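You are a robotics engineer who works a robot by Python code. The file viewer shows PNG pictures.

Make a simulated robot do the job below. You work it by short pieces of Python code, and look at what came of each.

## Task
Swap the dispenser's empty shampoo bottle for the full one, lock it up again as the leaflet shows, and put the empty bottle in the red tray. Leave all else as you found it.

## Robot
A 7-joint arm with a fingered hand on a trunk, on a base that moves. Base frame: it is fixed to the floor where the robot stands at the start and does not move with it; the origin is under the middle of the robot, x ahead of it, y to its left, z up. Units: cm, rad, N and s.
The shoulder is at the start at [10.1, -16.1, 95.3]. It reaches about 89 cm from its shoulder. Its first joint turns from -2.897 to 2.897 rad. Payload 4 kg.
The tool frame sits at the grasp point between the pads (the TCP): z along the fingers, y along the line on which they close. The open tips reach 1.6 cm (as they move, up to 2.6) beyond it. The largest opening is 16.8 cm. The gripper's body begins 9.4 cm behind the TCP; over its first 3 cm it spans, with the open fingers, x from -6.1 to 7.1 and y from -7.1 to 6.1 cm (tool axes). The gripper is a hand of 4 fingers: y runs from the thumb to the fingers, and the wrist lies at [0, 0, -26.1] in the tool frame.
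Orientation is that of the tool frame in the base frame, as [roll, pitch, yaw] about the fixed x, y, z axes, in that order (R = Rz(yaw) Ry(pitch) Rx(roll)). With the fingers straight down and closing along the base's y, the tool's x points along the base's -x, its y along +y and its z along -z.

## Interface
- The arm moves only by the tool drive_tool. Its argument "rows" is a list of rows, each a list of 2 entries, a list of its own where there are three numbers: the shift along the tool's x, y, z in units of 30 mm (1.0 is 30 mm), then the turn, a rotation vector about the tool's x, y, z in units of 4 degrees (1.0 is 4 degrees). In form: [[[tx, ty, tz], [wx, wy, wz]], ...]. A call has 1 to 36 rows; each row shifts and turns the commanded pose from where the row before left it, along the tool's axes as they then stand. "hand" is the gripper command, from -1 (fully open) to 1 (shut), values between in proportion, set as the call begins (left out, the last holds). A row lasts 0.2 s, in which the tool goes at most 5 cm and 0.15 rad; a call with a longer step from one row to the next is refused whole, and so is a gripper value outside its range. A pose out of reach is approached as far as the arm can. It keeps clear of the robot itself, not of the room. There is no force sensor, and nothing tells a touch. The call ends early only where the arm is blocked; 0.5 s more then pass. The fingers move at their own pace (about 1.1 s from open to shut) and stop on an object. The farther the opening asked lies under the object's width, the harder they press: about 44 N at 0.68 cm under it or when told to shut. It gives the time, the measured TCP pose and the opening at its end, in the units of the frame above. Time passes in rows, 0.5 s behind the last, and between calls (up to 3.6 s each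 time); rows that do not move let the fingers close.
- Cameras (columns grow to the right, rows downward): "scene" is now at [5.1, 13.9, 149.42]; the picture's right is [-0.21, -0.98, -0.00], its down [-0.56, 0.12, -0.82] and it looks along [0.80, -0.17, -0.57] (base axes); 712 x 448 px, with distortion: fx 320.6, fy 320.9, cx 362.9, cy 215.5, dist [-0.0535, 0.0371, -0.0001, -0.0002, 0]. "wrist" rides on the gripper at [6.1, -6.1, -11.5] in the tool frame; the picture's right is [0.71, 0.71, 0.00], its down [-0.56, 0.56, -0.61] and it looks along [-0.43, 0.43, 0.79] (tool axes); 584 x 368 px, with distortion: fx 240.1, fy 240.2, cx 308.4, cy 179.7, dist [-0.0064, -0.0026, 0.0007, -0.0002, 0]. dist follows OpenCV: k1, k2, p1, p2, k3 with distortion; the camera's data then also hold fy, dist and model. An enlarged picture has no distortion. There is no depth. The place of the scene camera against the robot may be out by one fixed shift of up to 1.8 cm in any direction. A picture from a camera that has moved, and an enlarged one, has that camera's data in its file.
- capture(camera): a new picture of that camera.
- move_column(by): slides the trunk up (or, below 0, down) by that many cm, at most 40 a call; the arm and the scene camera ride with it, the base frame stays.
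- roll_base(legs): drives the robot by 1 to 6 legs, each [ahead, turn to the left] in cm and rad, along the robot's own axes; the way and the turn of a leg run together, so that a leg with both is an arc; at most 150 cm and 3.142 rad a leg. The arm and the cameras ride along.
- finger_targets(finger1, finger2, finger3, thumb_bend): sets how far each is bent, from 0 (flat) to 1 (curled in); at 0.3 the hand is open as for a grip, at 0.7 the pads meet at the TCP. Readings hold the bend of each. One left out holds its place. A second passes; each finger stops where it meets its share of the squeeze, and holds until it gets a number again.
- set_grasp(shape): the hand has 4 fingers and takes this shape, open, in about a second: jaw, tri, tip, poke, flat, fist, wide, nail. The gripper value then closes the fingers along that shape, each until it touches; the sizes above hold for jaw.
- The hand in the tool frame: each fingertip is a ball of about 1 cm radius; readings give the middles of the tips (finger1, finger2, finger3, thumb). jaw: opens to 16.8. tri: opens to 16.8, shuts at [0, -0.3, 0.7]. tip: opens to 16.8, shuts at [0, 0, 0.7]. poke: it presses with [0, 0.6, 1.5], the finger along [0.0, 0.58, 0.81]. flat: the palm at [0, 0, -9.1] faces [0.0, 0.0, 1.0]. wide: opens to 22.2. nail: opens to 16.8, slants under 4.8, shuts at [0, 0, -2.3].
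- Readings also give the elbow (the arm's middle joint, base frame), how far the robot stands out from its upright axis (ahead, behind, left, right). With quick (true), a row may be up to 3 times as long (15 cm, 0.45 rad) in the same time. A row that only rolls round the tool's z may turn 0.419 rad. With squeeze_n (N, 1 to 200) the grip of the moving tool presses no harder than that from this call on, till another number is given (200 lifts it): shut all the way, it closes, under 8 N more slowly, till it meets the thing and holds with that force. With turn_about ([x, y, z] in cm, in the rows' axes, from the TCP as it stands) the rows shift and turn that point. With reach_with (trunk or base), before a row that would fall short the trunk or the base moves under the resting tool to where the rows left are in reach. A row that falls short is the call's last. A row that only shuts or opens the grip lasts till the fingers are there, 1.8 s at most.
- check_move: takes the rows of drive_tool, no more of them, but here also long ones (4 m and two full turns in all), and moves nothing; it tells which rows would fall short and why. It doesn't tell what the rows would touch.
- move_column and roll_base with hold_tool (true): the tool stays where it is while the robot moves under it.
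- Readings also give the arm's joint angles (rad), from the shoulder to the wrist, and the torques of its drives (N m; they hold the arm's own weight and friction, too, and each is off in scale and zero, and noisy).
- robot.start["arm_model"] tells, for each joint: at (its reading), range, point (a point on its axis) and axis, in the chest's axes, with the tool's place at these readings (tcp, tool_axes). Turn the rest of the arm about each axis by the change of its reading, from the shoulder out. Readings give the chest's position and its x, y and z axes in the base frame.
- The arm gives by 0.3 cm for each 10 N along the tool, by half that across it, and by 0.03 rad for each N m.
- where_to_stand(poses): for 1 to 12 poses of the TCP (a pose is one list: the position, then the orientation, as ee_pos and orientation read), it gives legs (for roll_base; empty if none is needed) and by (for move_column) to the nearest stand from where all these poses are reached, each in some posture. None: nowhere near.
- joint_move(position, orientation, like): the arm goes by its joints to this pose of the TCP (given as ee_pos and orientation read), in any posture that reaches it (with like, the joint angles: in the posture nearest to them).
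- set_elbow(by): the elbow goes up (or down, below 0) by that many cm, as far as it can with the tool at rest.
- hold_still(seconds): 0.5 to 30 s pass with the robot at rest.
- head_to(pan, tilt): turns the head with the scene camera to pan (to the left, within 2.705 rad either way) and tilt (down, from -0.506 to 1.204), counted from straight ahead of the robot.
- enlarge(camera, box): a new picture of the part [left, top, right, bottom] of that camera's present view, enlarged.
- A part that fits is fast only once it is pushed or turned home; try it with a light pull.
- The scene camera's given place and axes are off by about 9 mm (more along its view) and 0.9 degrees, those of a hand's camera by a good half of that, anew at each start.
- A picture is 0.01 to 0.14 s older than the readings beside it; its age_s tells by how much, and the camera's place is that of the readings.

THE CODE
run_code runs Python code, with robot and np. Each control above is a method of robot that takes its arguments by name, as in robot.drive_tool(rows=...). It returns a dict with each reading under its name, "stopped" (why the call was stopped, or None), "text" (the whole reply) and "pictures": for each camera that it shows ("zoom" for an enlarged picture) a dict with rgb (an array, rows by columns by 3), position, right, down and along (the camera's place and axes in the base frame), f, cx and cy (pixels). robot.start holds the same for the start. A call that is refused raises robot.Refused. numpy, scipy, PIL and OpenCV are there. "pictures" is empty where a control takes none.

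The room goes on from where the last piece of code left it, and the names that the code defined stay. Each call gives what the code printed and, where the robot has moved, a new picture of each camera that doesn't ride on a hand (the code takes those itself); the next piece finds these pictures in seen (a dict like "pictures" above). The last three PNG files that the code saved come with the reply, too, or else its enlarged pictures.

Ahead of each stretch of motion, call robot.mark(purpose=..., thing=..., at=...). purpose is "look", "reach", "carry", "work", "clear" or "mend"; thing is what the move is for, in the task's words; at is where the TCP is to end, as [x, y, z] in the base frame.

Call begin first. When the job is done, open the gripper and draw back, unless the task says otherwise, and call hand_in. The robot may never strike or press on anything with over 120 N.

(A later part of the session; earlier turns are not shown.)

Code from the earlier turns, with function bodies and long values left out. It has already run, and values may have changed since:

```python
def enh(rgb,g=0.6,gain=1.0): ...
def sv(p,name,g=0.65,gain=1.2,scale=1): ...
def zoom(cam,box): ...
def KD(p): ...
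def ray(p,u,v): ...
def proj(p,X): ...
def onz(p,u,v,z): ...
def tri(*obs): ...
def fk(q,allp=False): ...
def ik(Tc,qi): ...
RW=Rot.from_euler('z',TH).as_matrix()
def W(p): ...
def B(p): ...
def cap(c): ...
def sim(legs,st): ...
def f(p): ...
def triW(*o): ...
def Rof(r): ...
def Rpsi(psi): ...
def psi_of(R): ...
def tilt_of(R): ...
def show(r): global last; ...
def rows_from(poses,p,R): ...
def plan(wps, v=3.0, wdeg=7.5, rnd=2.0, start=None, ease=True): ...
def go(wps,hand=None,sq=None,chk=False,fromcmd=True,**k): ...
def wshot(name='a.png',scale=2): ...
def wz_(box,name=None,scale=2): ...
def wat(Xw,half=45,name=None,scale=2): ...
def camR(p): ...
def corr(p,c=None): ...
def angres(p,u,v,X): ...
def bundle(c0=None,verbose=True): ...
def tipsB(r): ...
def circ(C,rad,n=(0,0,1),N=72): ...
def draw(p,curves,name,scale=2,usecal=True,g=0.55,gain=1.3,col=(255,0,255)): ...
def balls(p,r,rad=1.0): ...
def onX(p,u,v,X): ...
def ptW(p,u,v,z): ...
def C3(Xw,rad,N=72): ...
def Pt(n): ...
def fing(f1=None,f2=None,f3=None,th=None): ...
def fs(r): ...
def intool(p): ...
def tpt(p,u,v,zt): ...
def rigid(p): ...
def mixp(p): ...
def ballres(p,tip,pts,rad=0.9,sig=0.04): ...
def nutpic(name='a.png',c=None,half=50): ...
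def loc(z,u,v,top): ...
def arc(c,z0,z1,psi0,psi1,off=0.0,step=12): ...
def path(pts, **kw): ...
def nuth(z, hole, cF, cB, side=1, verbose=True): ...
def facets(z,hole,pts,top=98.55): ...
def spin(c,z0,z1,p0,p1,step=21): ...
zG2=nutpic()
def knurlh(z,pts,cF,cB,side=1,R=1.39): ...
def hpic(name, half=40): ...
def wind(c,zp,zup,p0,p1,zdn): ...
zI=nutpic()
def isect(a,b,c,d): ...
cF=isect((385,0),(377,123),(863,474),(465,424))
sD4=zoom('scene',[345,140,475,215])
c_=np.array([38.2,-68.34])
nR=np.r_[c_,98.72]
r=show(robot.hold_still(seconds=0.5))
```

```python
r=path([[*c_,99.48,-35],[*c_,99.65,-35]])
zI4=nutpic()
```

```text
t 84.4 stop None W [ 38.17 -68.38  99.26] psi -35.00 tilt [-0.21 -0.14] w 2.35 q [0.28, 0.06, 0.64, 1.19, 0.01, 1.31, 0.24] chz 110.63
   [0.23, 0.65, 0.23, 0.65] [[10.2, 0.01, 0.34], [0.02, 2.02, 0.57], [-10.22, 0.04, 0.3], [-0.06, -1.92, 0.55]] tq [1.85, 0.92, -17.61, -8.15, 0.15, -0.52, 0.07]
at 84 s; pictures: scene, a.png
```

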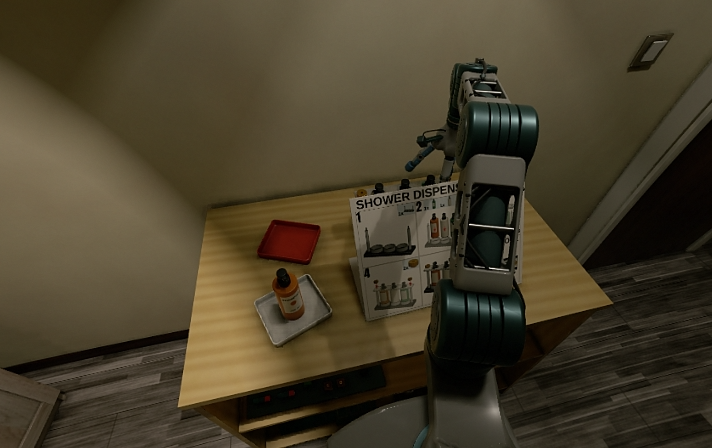

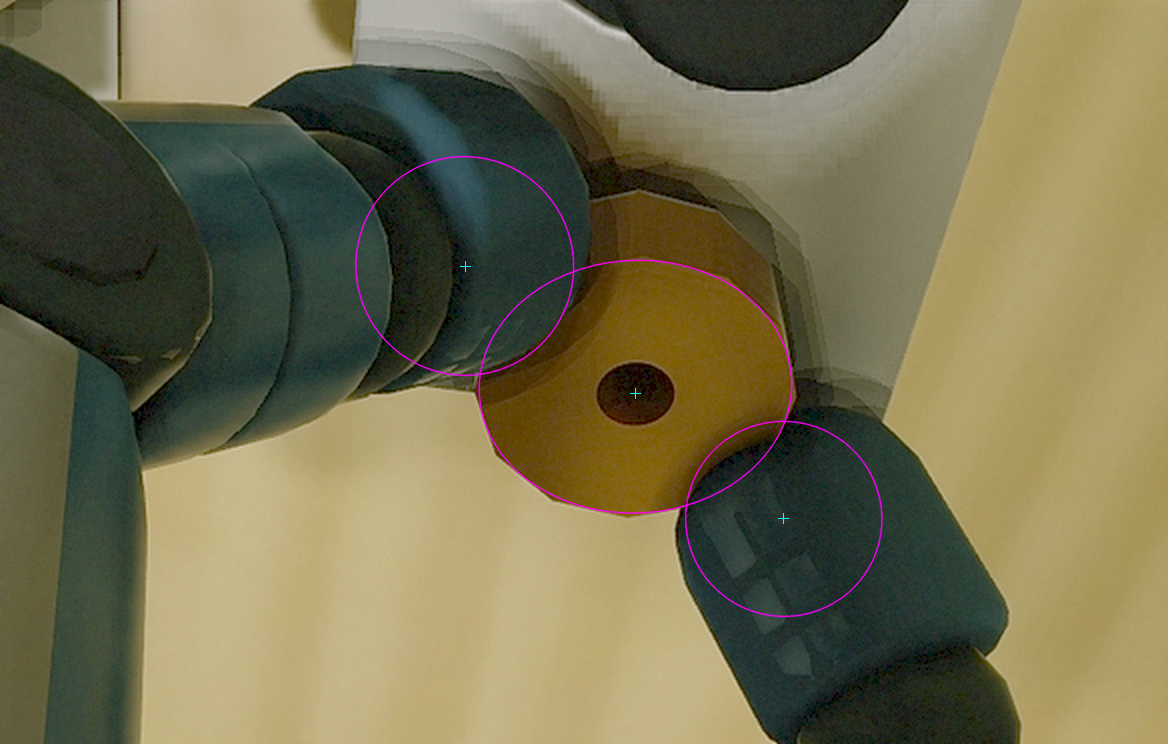

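```python
r=path([[*c_,99.3,-35]]*3+[[*c_,99.3,-35],[*c_,100.2,-35],[*c_,101.4,-35]],hand=0.55,squeeze_n=44)
r=fing(0.69,0.69,0.69,0.69)
r=path(spin(c_,101.4,101.4,-35,-170)+[[*c_,100.7,-170],[*c_,100.1,-170]]+spin(c_,100.05,100.15,-170,120,step=20))
def hpic(name,box=[285,118,355,162]):
    z=wz_(box);sv(z,name,g=.5,gain=1.5,scale=2);return z
zJ1=hpic('a.png');zJ1b=nutpic('b.png')
```

```text
t 86.1 stop None W [ 38.19 -68.28 101.27] psi -35.11 tilt [-0.04 -0.11] w 3.92 q [0.28, 0.06, 0.63, 1.13, 0.01, 1.37, 0.24] chz 110.64
   [0.05, 0.61, 0.05, 0.61] [[12.37, 0.05, -1.18], [-0.01, 2.77, 0.55], [-12.39, -0.02, -1.14], [-0.01, -2.88, 0.64]] tq [0.13, 0.28, -14.13, -5.88, 0.04, 0.12, 0.03]
t 87.4 stop None W [ 38.17 -68.27 101.25] psi -35.11 tilt [-0.04 -0.11] w 3.72 q [0.28, 0.06, 0.63, 1.13, 0.01, 1.37, 0.24] chz 110.64
   [0.49, 0.69, 0.49, 0.69] [[5.17, -0.04, 1.44], [0.02, 1.18, 0.7], [-4.96, -0.05, 1.56], [0.01, -1.21, 0.66]] tq [0.21, 0.25, -14.42, -5.98, -0.03, 0.1, 0.07]
t 93.2 stop None W [ 38.22 -68.44 100.6 ] psi 119.54 tilt [0.18 0.14] w 0.27 q [0.56, -0.31, 0.67, 1.11, -0.02, 1.36, -2.34] chz 110.44
   [0.68, 0.67, 0.68, 0.68] [[1.24, 0.04, 0.71], [0.0, 1.66, 0.6], [-1.4, 0.0, 0.64], [-0.03, -1.17, 0.51]] tq [1.05, 0.01, -12.03, -4.56, 0.09, -0.72, -0.04]
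at 93 s; pictures: scene, a.png, b.png
```

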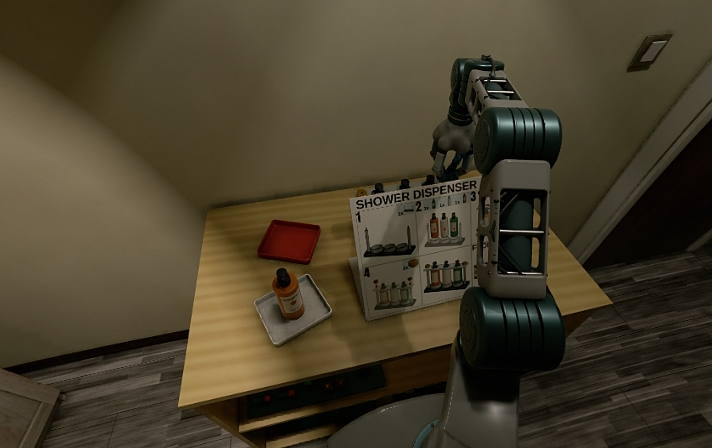

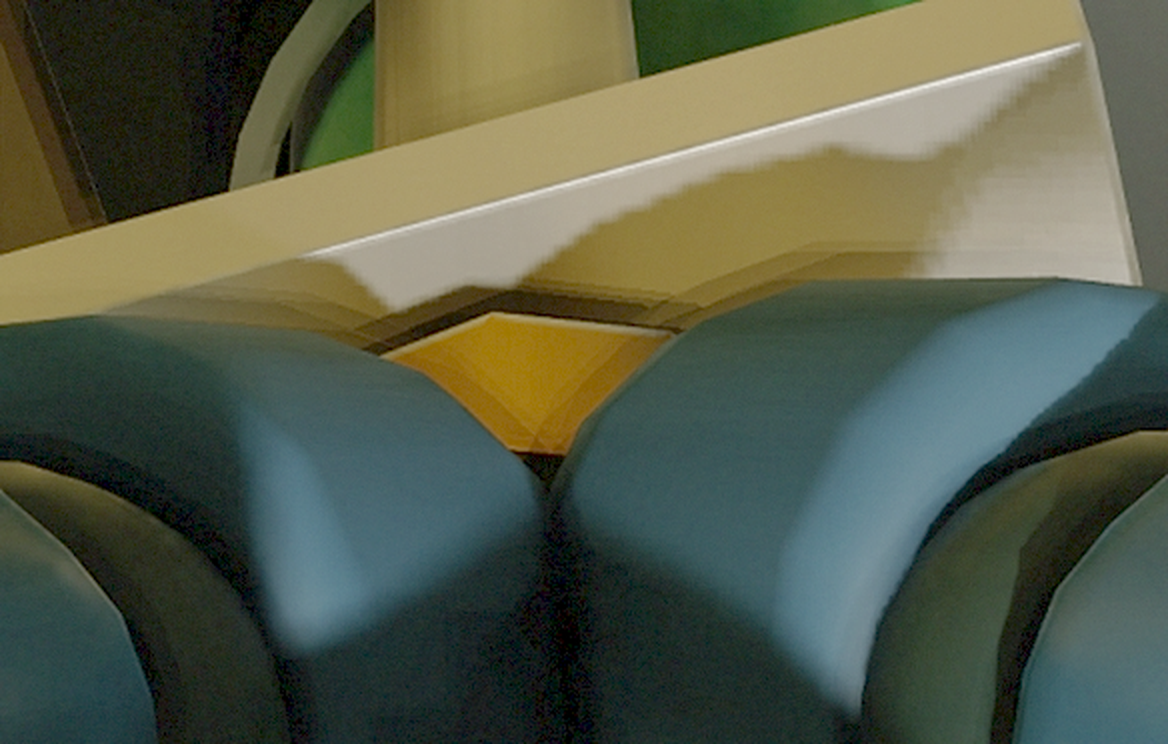

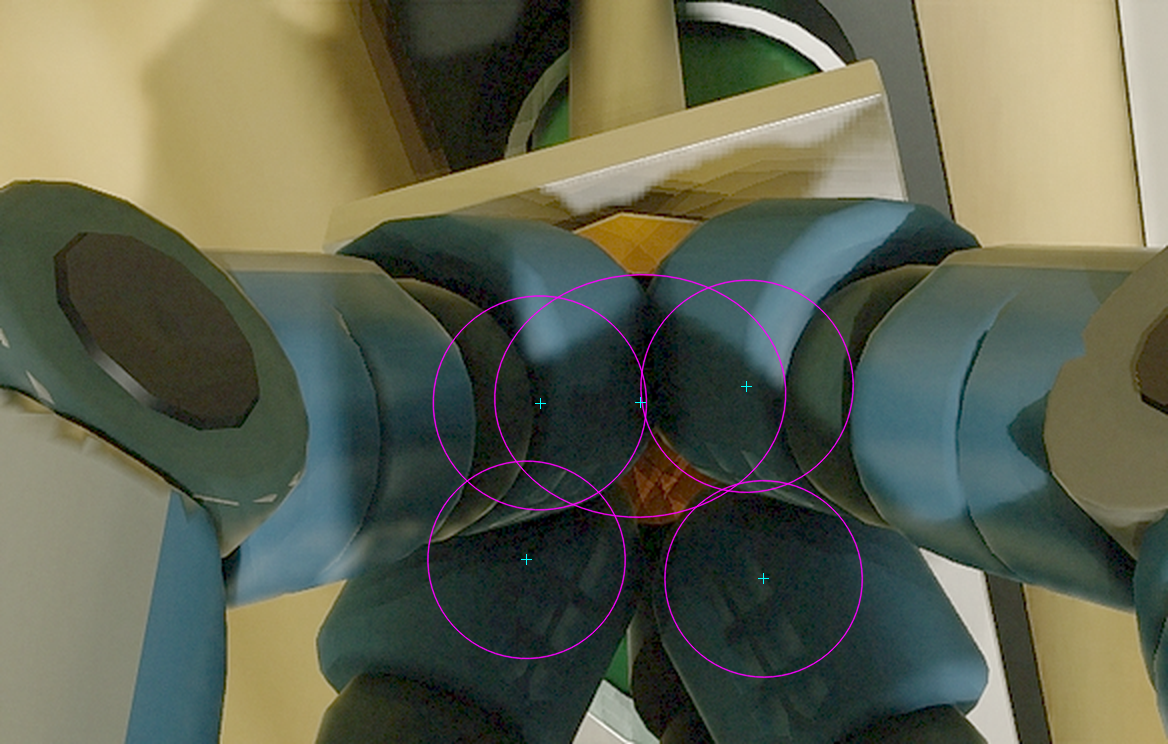

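```python
def kh2(z,pts,e1,e2,cF,side=1,R=1.39):
    # bar end edge by two points on it (e1 = front corner); depth from the reading
    it=intool(z);zt=z['p'][2]-96.92
    a=onz(it,e1[0]/2,e1[1]/2,zt);b=onz(it,e2[0]/2,e2[1]/2,zt);e=(b-a)/np.linalg.norm(b-a);n=np.array([e[1],-e[0],0])*side
    pin=a+e*2.79+n*1.5;out=[]
    for u,v in pts:
        o,d=ray(it,u/2,v/2);q=(o-pin)[:2];A=d[:2]@d[:2];Bq=q@d[:2];C=q@q-R*R
        t=(-Bq-np.sqrt(Bq*Bq-A*C))/A;X=o+d*t;w_=RW.T@z['R']@(X-pin)
        out.append((round(float(pin[2]-X[2]),3),round(float(np.degrees(np.arctan2(w_[1],w_[0]))%30),1)))
    print(out,pin,W(z['p']+z['R']@pin))
kh2(zG2,[(587,205),(668,200)],(884,91),(540,184),None)
kh2(zJ1b,[(624,212)],(882,96),(545,189),None)
kh2(zJ1,[(494,312)],(1081,45),(305,257),None)
knurlh(zJ1b,[(624,212)],(882,96),(326,247))
```

```text
[(0.459, 7.2), (0.513, 5.2)] [0.03 0.02 3.63] [ 38.1  -68.18  96.92]
[(0.655, 22.4)] [-0.    0.14  3.68] [ 38.16 -68.31  96.92]
[(0.701, 22.4)] [-0.    0.11  3.68] [ 38.18 -68.34  96.92]
w 5.60 [(np.float64(0.673), np.float64(21.7))] pin [0.01 0.11 3.64] [ 38.17 -68.34  96.96]
at 93 s; pictures: none, as the robot has not moved
```

```python
def stroke(c,zc,p0=-170,p1=120,rise=0.1,up=1.4):
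    # from p1 (pressed) lift, wind back to p0, press, turn to p1
    zu=zc+up
    w_=spin(c,zu,zu,p1,p0,step=22);w_[-1][2]=zu-0.3
    return path([[*c,zu-0.5,p1],[*c,zu,p1]]+w_+[[*c,zc,p0]]+spin(c,zc,zc+rise,p0,p1,step=20))
r=stroke(c_,100.1)
zJ2=hpic('a.png');zJ2b=nutpic('b.png')
```

```text
Traceback (most recent call last):
  File "code56", line 6, in <module>
    r=stroke(c_,100.1)
  File "code56", line 5, in stroke
    return path([[*c,zu-0.5,p1],[*c,zu,p1]]+w_+[[*c,zc,p0]]+spin(c,zc,zc+rise,p0,p1,step=20))
  File "code38", line 12, in path
    r=show(robot.drive_tool(rows=rows,**kw));fs(r)
           ~~~~~~~~~~~~~~~~^^^^^^^^^^^^^^^^
Refused: row 17 steps farther than a row can; nothing moved
at 93 s; pictures: scene
```

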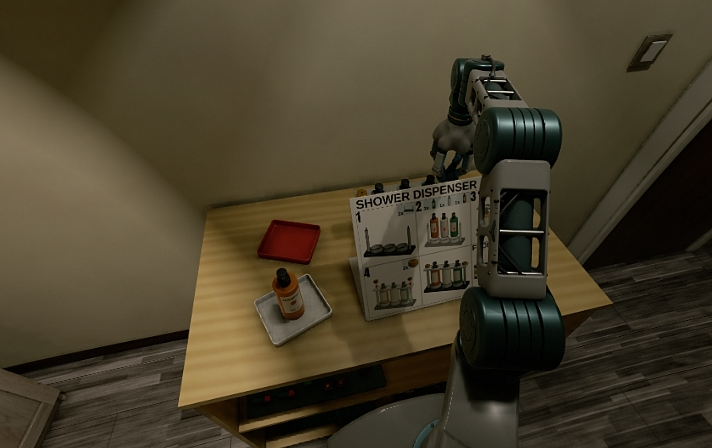

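```python
def stroke(c,zc,p0=-170,p1=120,rise=0.1,up=1.4):
    zu=zc+up
    return path([[*c,zu-0.5,p1],[*c,zu,p1]]+spin(c,zu,zu,p1,p0,step=22)+[[*c,zu-0.7,p0],[*c,zc,p0]]+spin(c,zc,zc+rise,p0,p1,step=20))
r=stroke(c_,100.1)
zJ2=hpic('a.png');zJ2b=nutpic('b.png')
```

```text
t 100.7 stop None W [ 38.14 -68.31 100.66] psi 119.60 tilt [ 0.14 -0.02] w 0.19 q [0.54, -0.29, 0.66, 1.12, -0.01, 1.36, -2.36] chz 110.45
   [0.69, 0.69, 0.69, 0.69] [[1.26, 0.03, 0.72], [-0.01, 1.19, 0.8], [-1.14, 0.04, 0.68], [0.0, -1.16, 0.65]] tq [0.95, 0.65, -9.77, -3.17, 0.04, -0.11, 0.1]
at 101 s; pictures: scene, a.png, b.png
```

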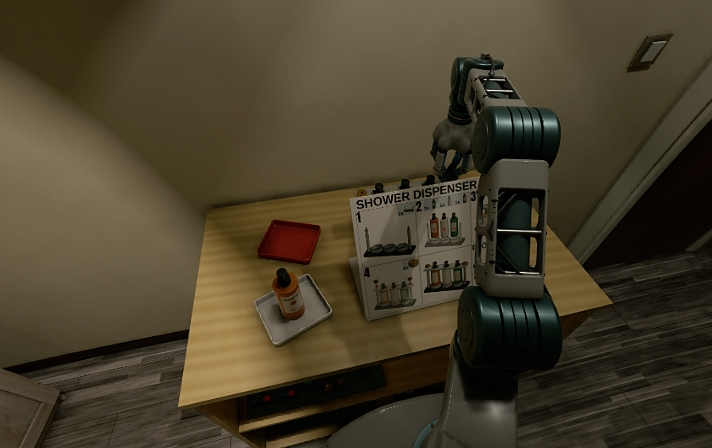

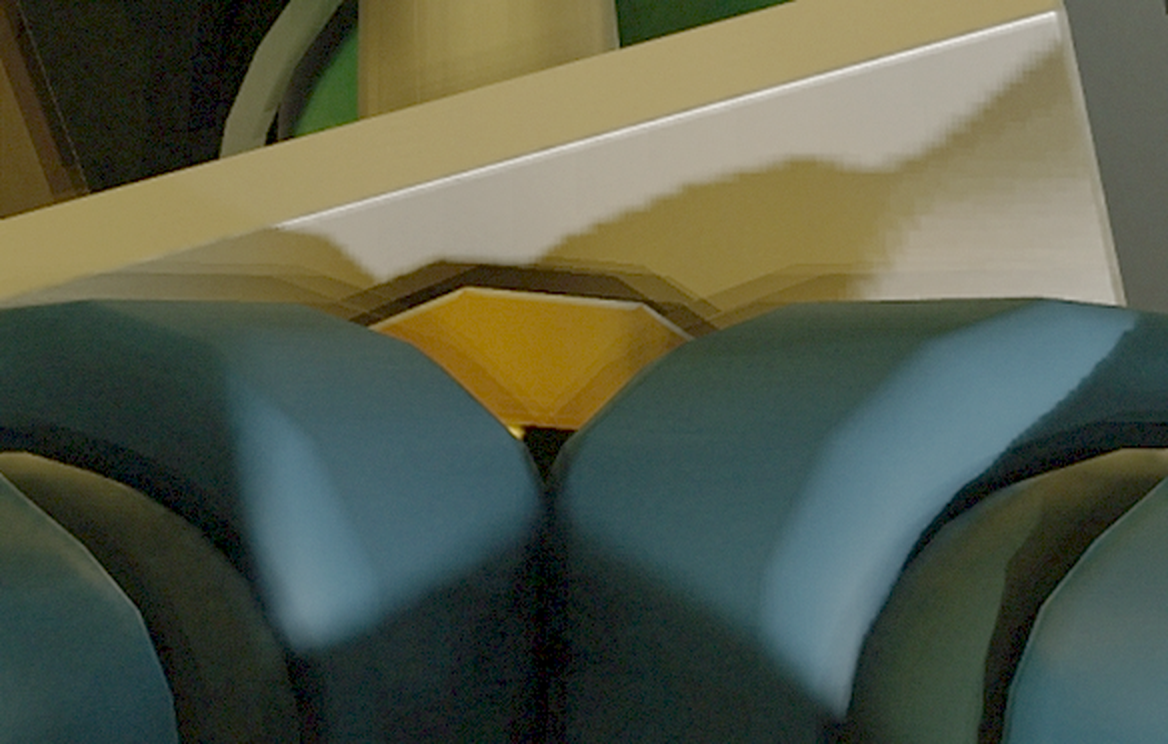

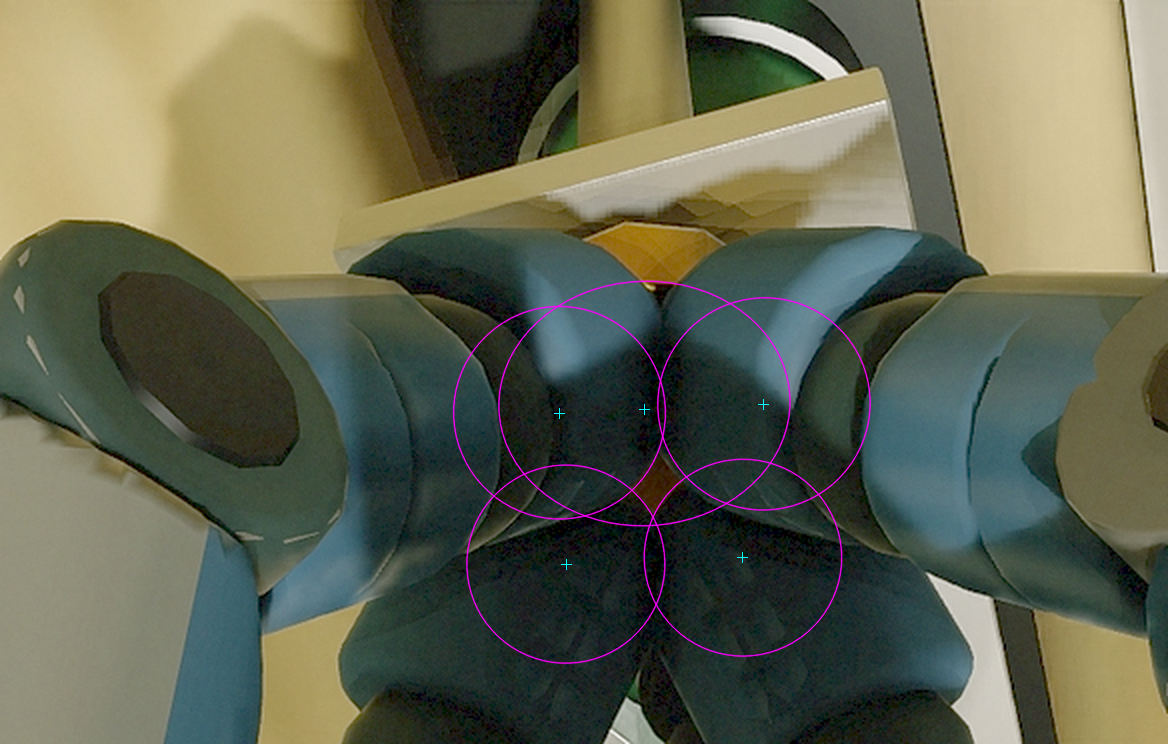

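```python
kh2(zJ2,[(466,286),(643,304)],(1057,13),(280,226),None)
kh2(zJ2b,[(626,222),(706,231)],(886,101),(548,194),None)
```

```text
[(0.752, 22.9), (0.732, 22.1)] [ 0.01 -0.04  3.74] [ 38.17 -68.35  96.92]
[(0.761, 22.8), (0.744, 21.2)] [ 0.01 -0.04  3.74] [ 38.17 -68.35  96.92]
at 101 s; pictures: none, as the robot has not moved
```

```python
r=stroke(c_,100.2)
zJ3=hpic('a.png')
```

```text
t 108.3 stop None W [ 38.22 -68.32 100.67] psi 119.43 tilt [0.18 0.14] w 0.32 q [0.52, -0.26, 0.65, 1.12, -0.02, 1.36, -2.35] chz 110.45
   [0.68, 0.69, 0.69, 0.69] [[1.27, 0.01, 0.67], [0.05, 1.1, 0.66], [-1.14, 0.04, 0.68], [0.0, -1.16, 0.65]] tq [0.26, 0.55, -11.25, -4.24, -0.04, -0.12, 0.1]
at 108 s; pictures: scene, a.png
```

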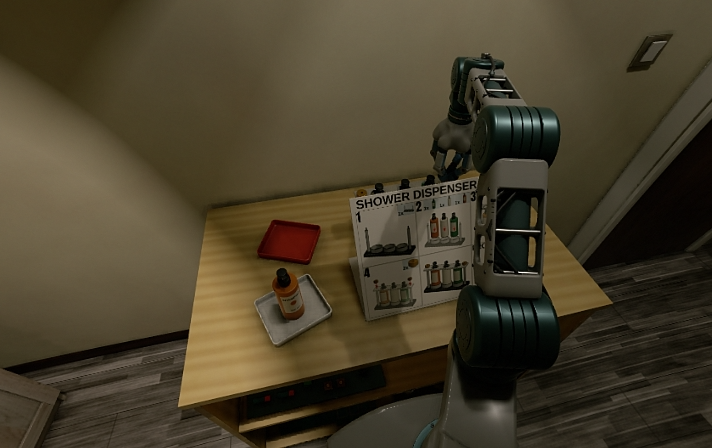

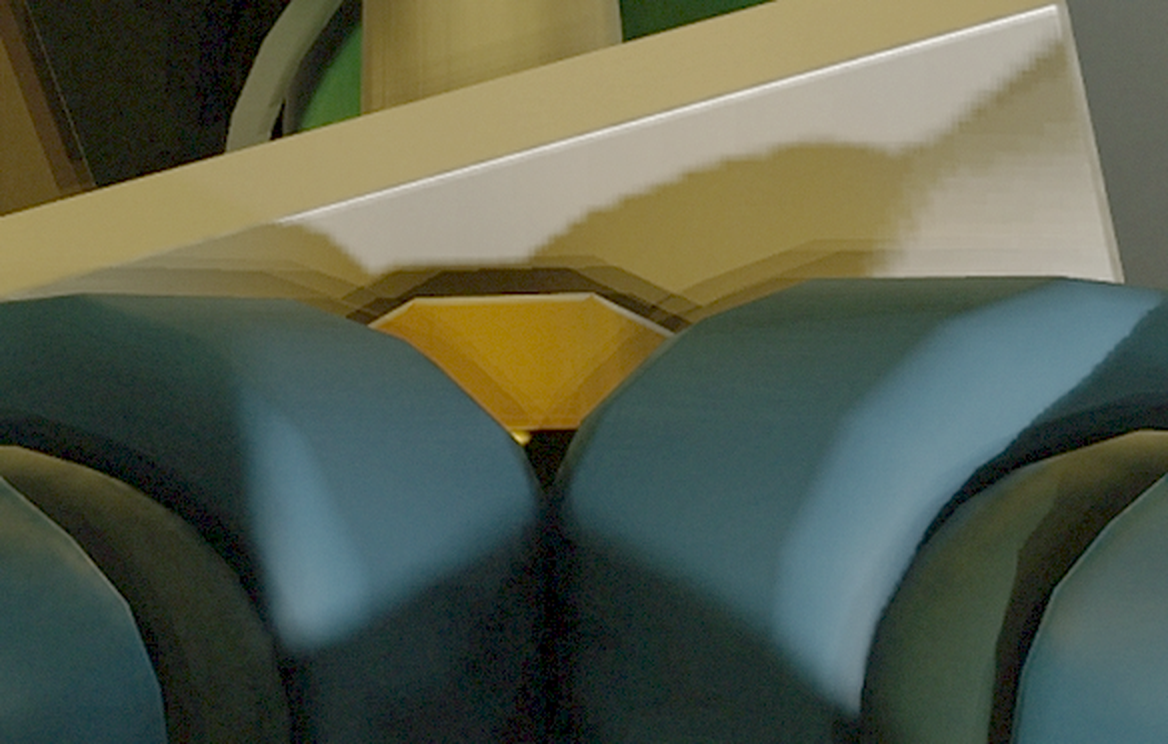

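```python
kh2(zJ3,[(412,296),(591,293)],(1057,6),(282,221),None)
```

```text
[(0.786, 2.4), (0.822, 1.8)] [ 0.02 -0.05  3.75] [ 38.24 -68.37  96.92]
at 108 s; pictures: none, as the robot has not moved
```

```python
r=stroke(c_,100.25)
zJ4=hpic('a.png')
```

```text
t 115.8 stop None W [ 38.27 -68.36 100.67] psi 119.60 tilt [ 0.14 -0.02] w 0.25 q [0.52, -0.26, 0.65, 1.12, -0.01, 1.36, -2.37] chz 110.45
   [0.69, 0.69, 0.69, 0.69] [[1.22, 0.07, 0.7], [0.04, 1.22, 0.69], [-1.14, 0.04, 0.68], [0.0, -1.16, 0.65]] tq [0.25, 0.24, -11.79, -3.75, -0.11, 0.14, 0.02]
at 116 s; pictures: scene, a.png
```

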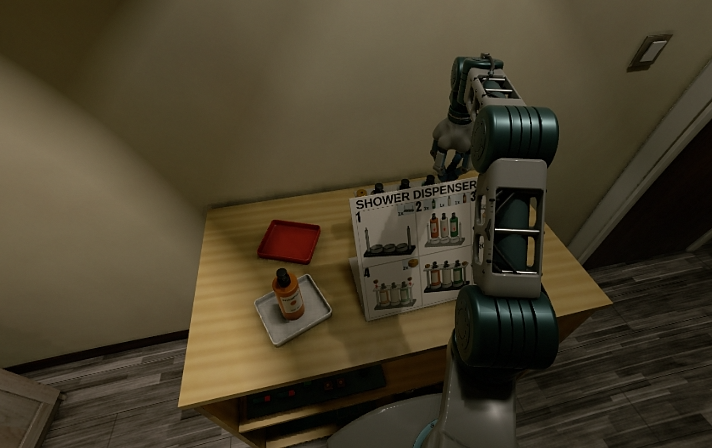

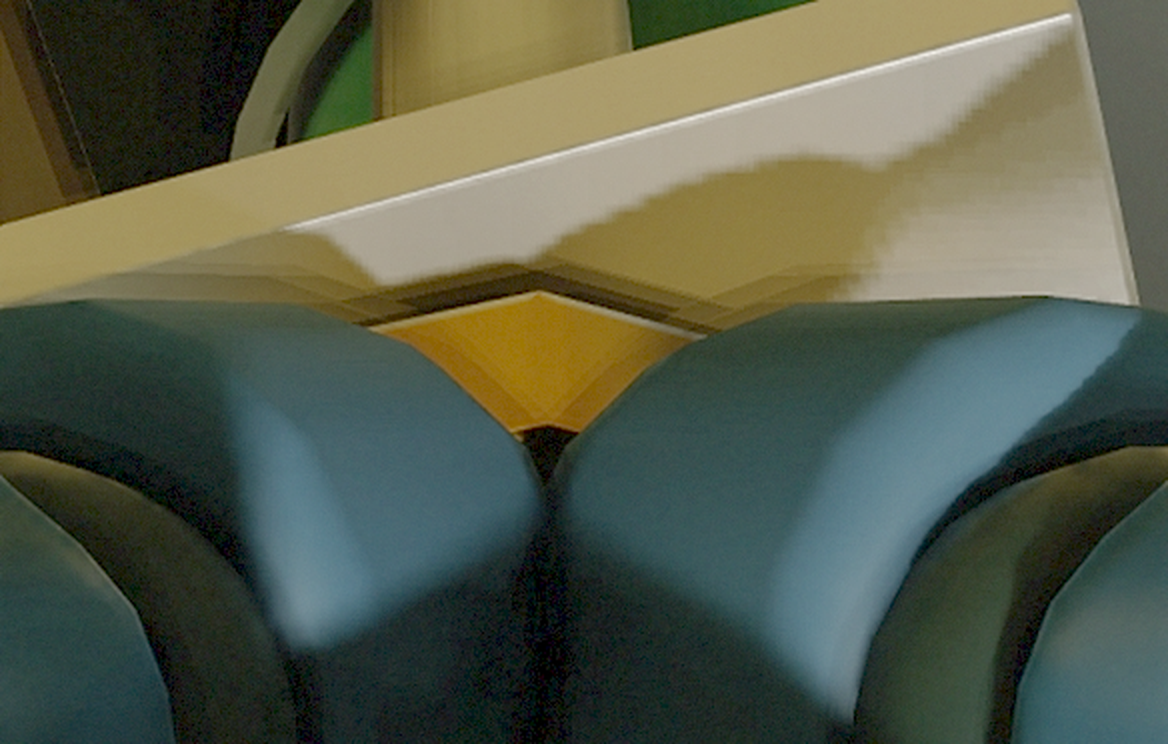

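```python
kh2(zJ4,[(539,290)],(1072,15),(290,229),None)
```

```text
[(0.799, 13.2)] [0.04 0.01 3.75] [ 38.24 -68.37  96.92]
at 116 s; pictures: none, as the robot has not moved
```

```python
robot.mark(purpose='reach',thing='right nut',at=B([*c_,99.3]).tolist())
r=path([[*c_,101.1,120],[*c_,101.7,120]]+[[*c_,101.7+(102.6-101.7)*k/9,120-75*k/9] for k in range(1,10)])
r=show(robot.set_grasp(shape='jaw'));fs(r)
nR=np.r_[c_,98.95];zK=nutpic('a.png',half=55)
```

```text
t 118.5 stop None W [ 38.35 -68.45 102.65] psi 44.59 tilt [0.02 0.1 ] w 0.26 q [0.35, -0.03, 0.63, 1.09, -0.01, 1.42, -1.11] chz 110.49
   [0.68, 0.68, 0.68, 0.69] [[1.32, 0.0, 0.78], [0.04, 1.22, 0.69], [-1.34, -0.05, 0.7], [0.0, -1.16, 0.65]] tq [-0.47, 0.27, -14.21, -5.88, 0.03, -0.04, -0.01]
t 119.4 stop None W [ 38.37 -68.41 102.64] psi 44.82 tilt [0.06 0.06] w 16.75 q [0.35, -0.03, 0.63, 1.09, -0.01, 1.42, -1.11] chz 110.49
   [0.31, 0.31, 0.31, 0.3] [[9.16, 0.01, 0.67], [-0.05, 9.16, 0.74], [-9.2, -0.04, 0.74], [0.0, -9.23, 0.69]] tq [0.12, 0.37, -14.45, -5.85, 0.0, 0.07, 0.05]
at 119 s; pictures: scene, a.png
```

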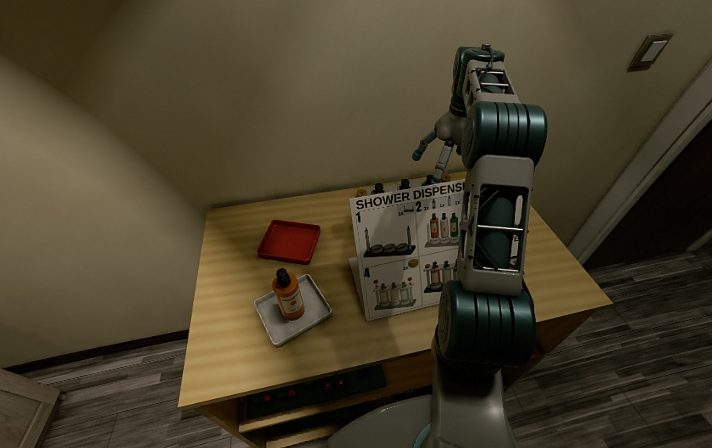

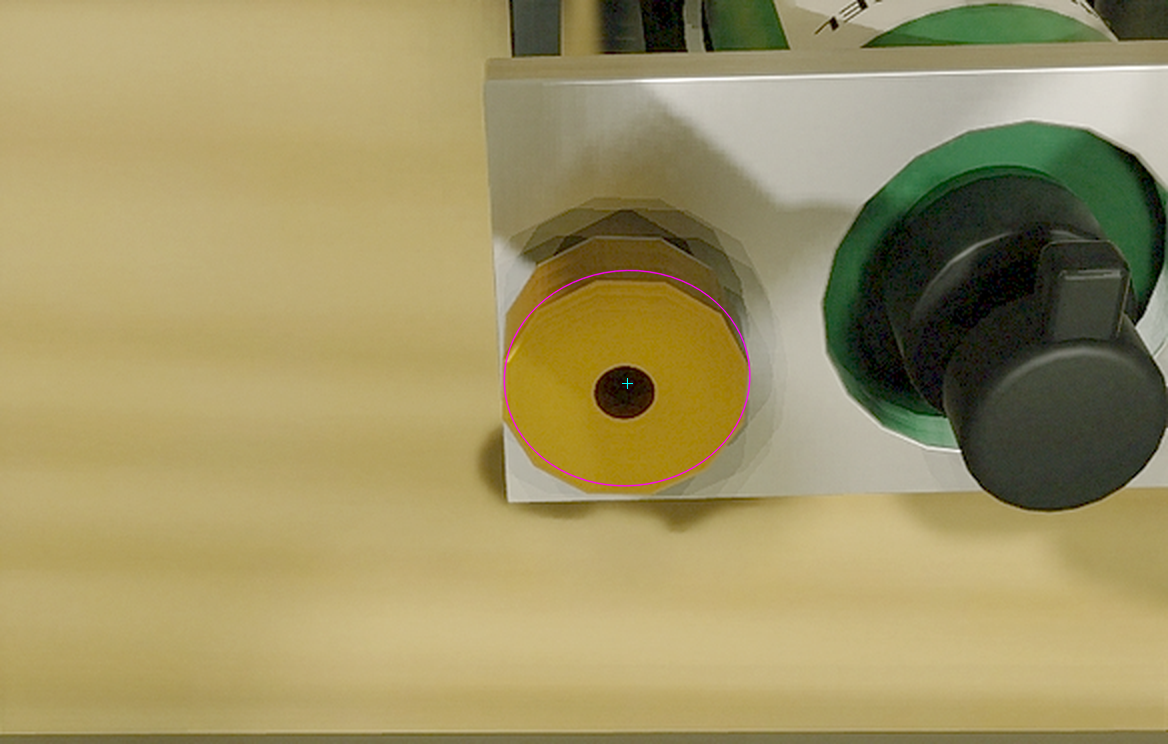

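```python
h,pin=nuth(zK,(625,391),(484,84),(508,502))
c_=np.array([38.27,-68.36])
r=path([[*c_,z,45] for z in (102.4,102.1,101.8,101.4,101.0,100.5,100.0,99.6,99.36)],hand=0.54,squeeze_n=44)
zK1=nutpic('a.png')
```

```text
w 5.586 h 1.975 miss 0.004 pin tool [0.06 0.02 5.72] W [ 38.35 -68.35  96.92]
t 121.7 stop None W [ 38.29 -68.4   99.46] psi 44.87 tilt [0.02 0.1 ] w 3.8 q [0.35, -0.04, 0.65, 1.18, -0.01, 1.31, -1.12] chz 110.49
   [0.61, 0.6, 0.6, 0.61] [[2.95, 0.05, 0.67], [0.03, 2.89, 0.69], [-2.99, 0.04, 0.71], [0.0, -2.85, 0.68]] tq [0.55, -0.04, -14.53, -5.85, 0.03, 0.07, 0.03]
at 122 s; pictures: scene, a.png
```

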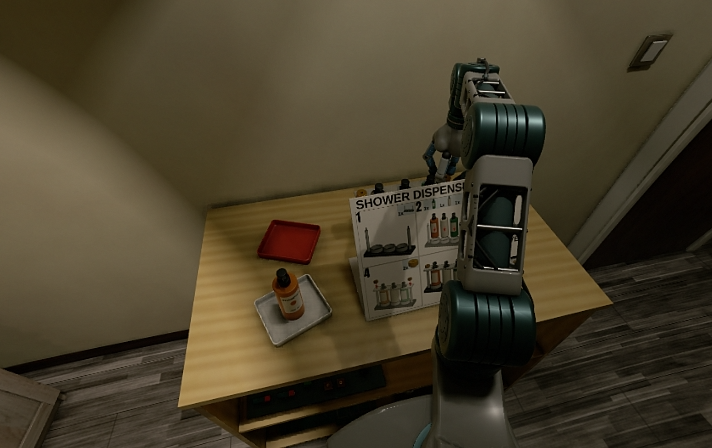

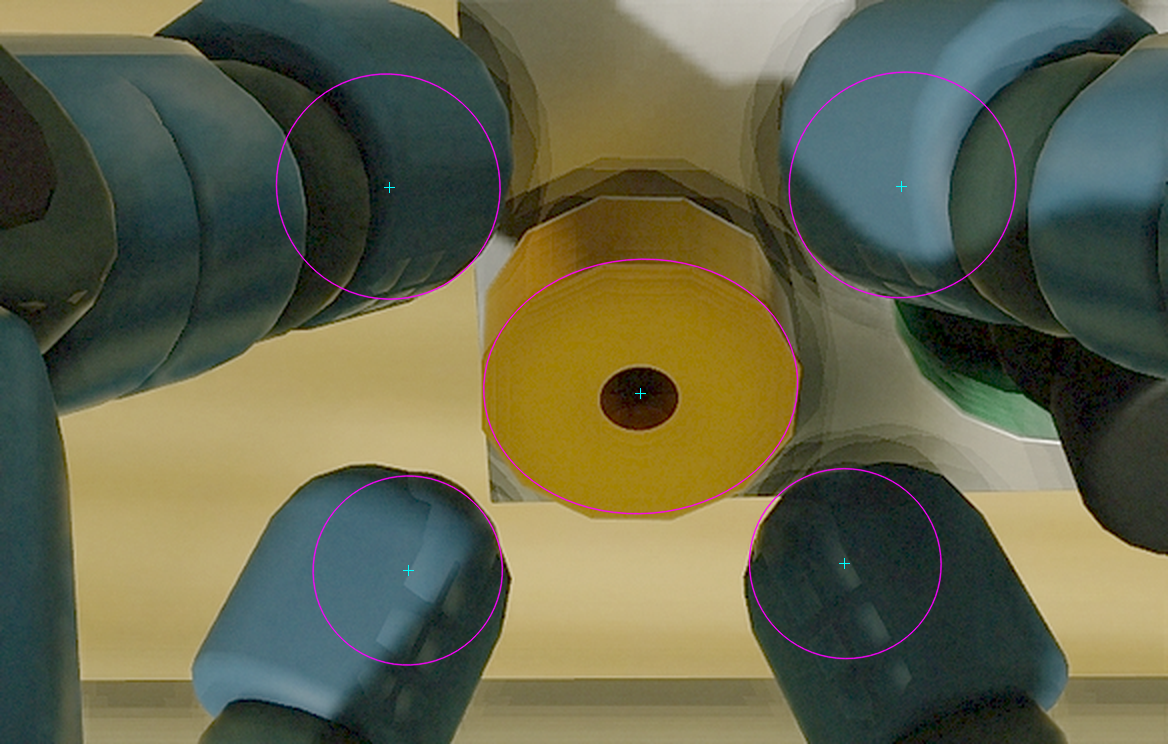

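```python
r=path([[*c_,99.2,45]])
r=show(robot.drive_tool(rows=[[[0,0,0],[0,0,0]]],hand=1.0,squeeze_n=10));fs(r)
r=show(robot.hold_still(seconds=0.5));fs(r)
zK2=nutpic('a.png')
robot.mark(purpose='carry',thing='right nut',at=B([33.5,-8.5,84.3]).tolist())
r=path([[*c_,99.4,45],[*c_,99.6,45]])
zK3=nutpic('b.png')
```

```text
t 122.2 stop None W [ 38.33 -68.4   99.26] psi 44.87 tilt [-0.06  0.19] w 3.68 q [0.35, -0.04, 0.65, 1.18, -0.01, 1.31, -1.12] chz 110.49
   [0.61, 0.61, 0.61, 0.61] [[2.95, 0.05, 0.67], [0.03, 2.89, 0.69], [-2.92, -0.02, 0.67], [0.0, -2.85, 0.68]] tq [-0.17, 0.32, -14.16, -5.75, 0.01, 0.0, 0.03]
t 123.4 stop None W [ 38.3  -68.4   99.24] psi 44.87 tilt [-0.06  0.19] w 1.94 q [0.35, -0.04, 0.65, 1.18, -0.01, 1.31, -1.12] chz 110.49
   [0.65, 0.65, 0.65, 0.65] [[2.13, -0.01, 0.76], [0.05, 2.03, 0.64], [-2.04, -0.02, 0.65], [0.05, -1.98, 0.67]] tq [-0.16, 0.15, -14.79, -6.02, 0.0, -0.28, -0.01]
t 123.9 stop None W [ 38.3  -68.39  99.24] psi 44.87 tilt [-0.06  0.19] w 1.95 q [0.35, -0.04, 0.65, 1.18, -0.01, 1.31, -1.12] chz 110.49
   [0.65, 0.65, 0.65, 0.66] [[2.13, -0.01, 0.76], [0.05, 2.03, 0.64], [-2.06, -0.07, 0.64], [0.05, -1.98, 0.67]] tq [0.03, 0.22, -14.75, -6.69, 0.02, -0.29, 0.04]
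t 124.5 stop None W [ 38.25 -68.4   99.63] psi 44.87 tilt [0.02 0.1 ] w 1.95 q [0.35, -0.04, 0.64, 1.18, -0.01, 1.32, -1.12] chz 110.49
   [0.65, 0.65, 0.65, 0.66] [[2.13, -0.01, 0.76], [0.05, 2.03, 0.64], [-2.06, -0.07, 0.64], [0.05, -1.98, 0.67]] tq [-0.06, 0.43, -14.58, -6.08, -0.07, 0.13, 0.04]
at 125 s; pictures: scene, a.png, b.png
```

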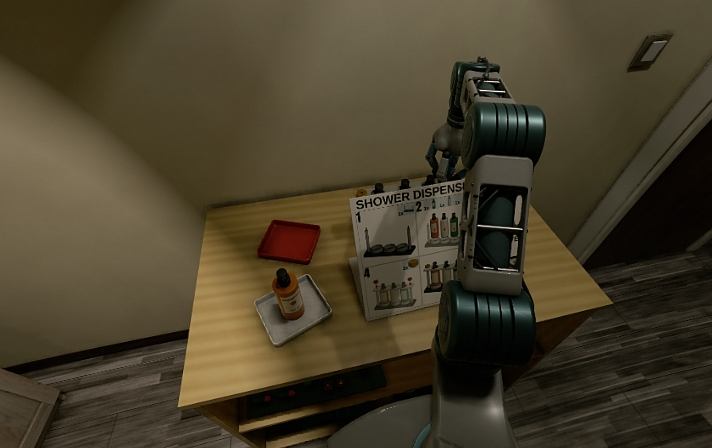

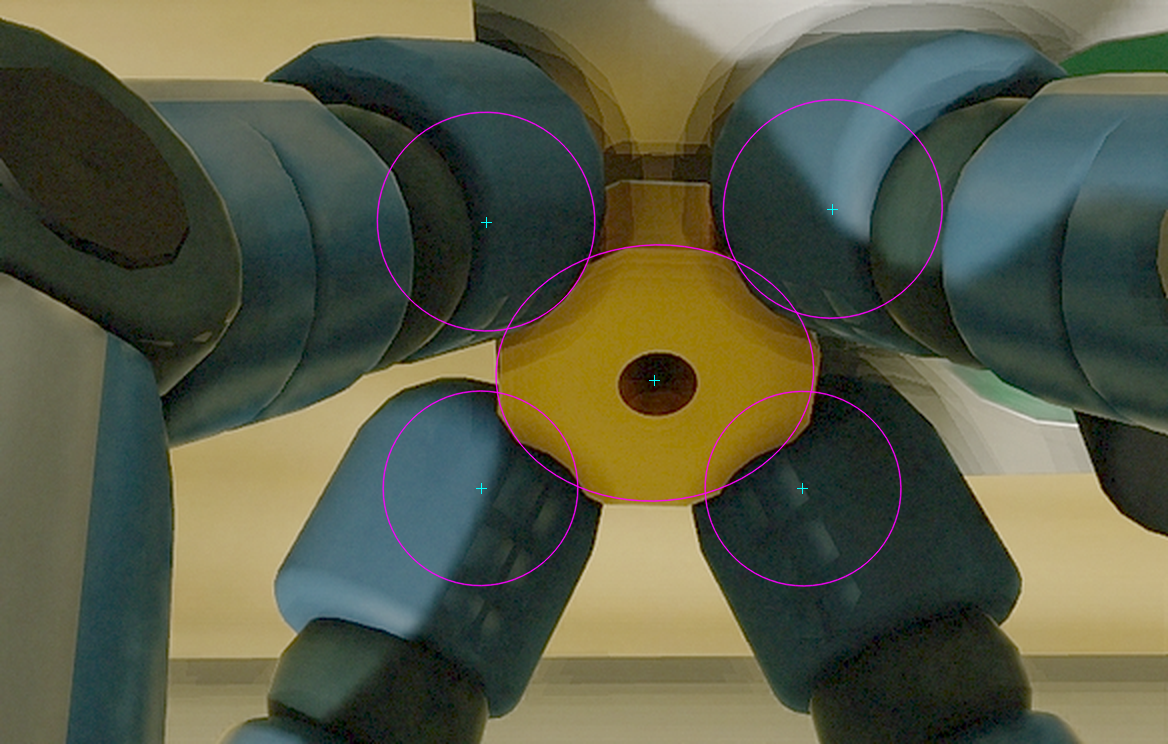

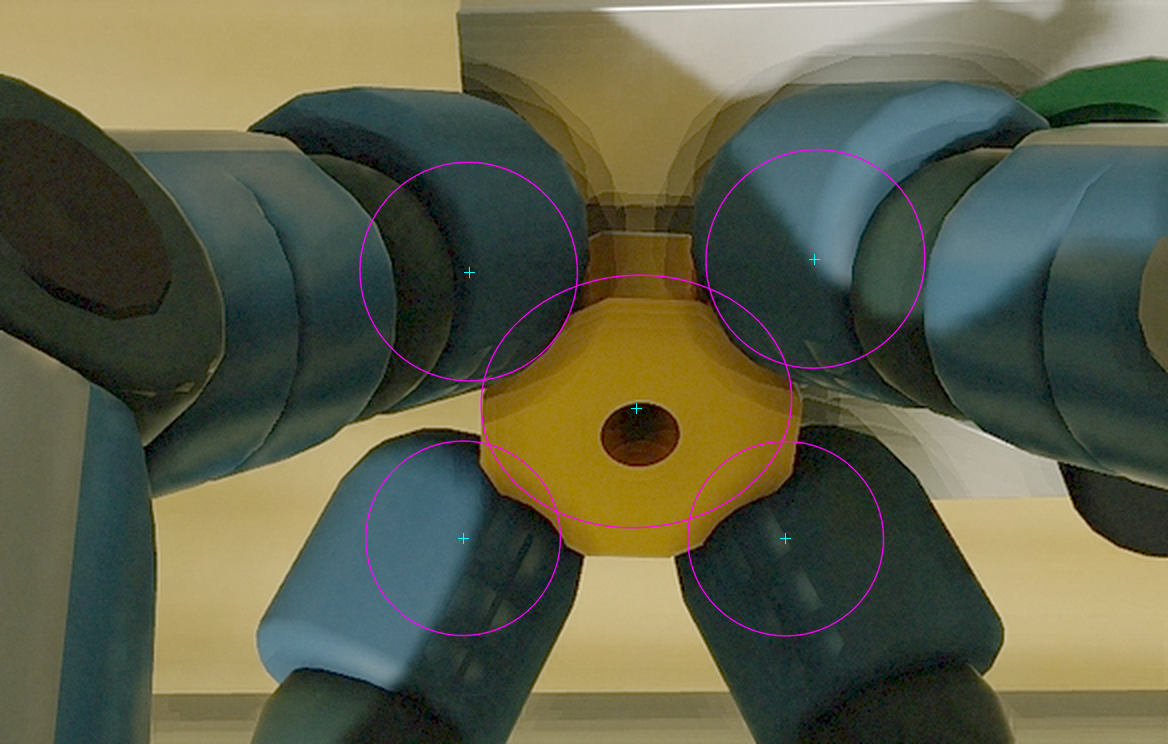

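```python
r=path([[*c_,z,45] for z in (100.1,101.0,102.2,103.2,103.6)])
zL=wat(np.r_[c_,97.6],40,'a.png');zLh=wz_([278,140,358,200])
NUTREF=dict(z=zK2,hole=(657,383))
print(tpt(zK2,657/2,383/2,zK2['p'][2]-98.9))
r=go([[38.3,-66,104.2,45],[38,-45.3,104.2,45]],v=3.5)
wM=wshot('b.png');zM=wat([37.8,-47,98],60,'c.png')
```

```text
t 126.0 stop None W [ 38.2  -68.34 103.64] psi 44.87 tilt [-0.06  0.19] w 1.95 q [0.35, -0.03, 0.63, 1.05, -0.02, 1.46, -1.11] chz 110.49
   [0.65, 0.65, 0.65, 0.66] [[2.0, -0.04, 0.67], [0.05, 2.03, 0.64], [-2.06, -0.07, 0.64], [0.05, -1.98, 0.67]] tq [0.65, 0.07, -14.59, -5.89, -0.1, -0.03, 0.06]
[0.07 0.04 0.34]
t 128.4 stop None W [ 38.04 -45.3  104.33] psi 44.87 tilt [0.11 0.02] w 1.94 q [0.07, -0.15, 0.45, 1.32, -0.0, 1.37, -0.71] chz 110.49
at 128 s; pictures: scene, a.png, b.png, c.png
```

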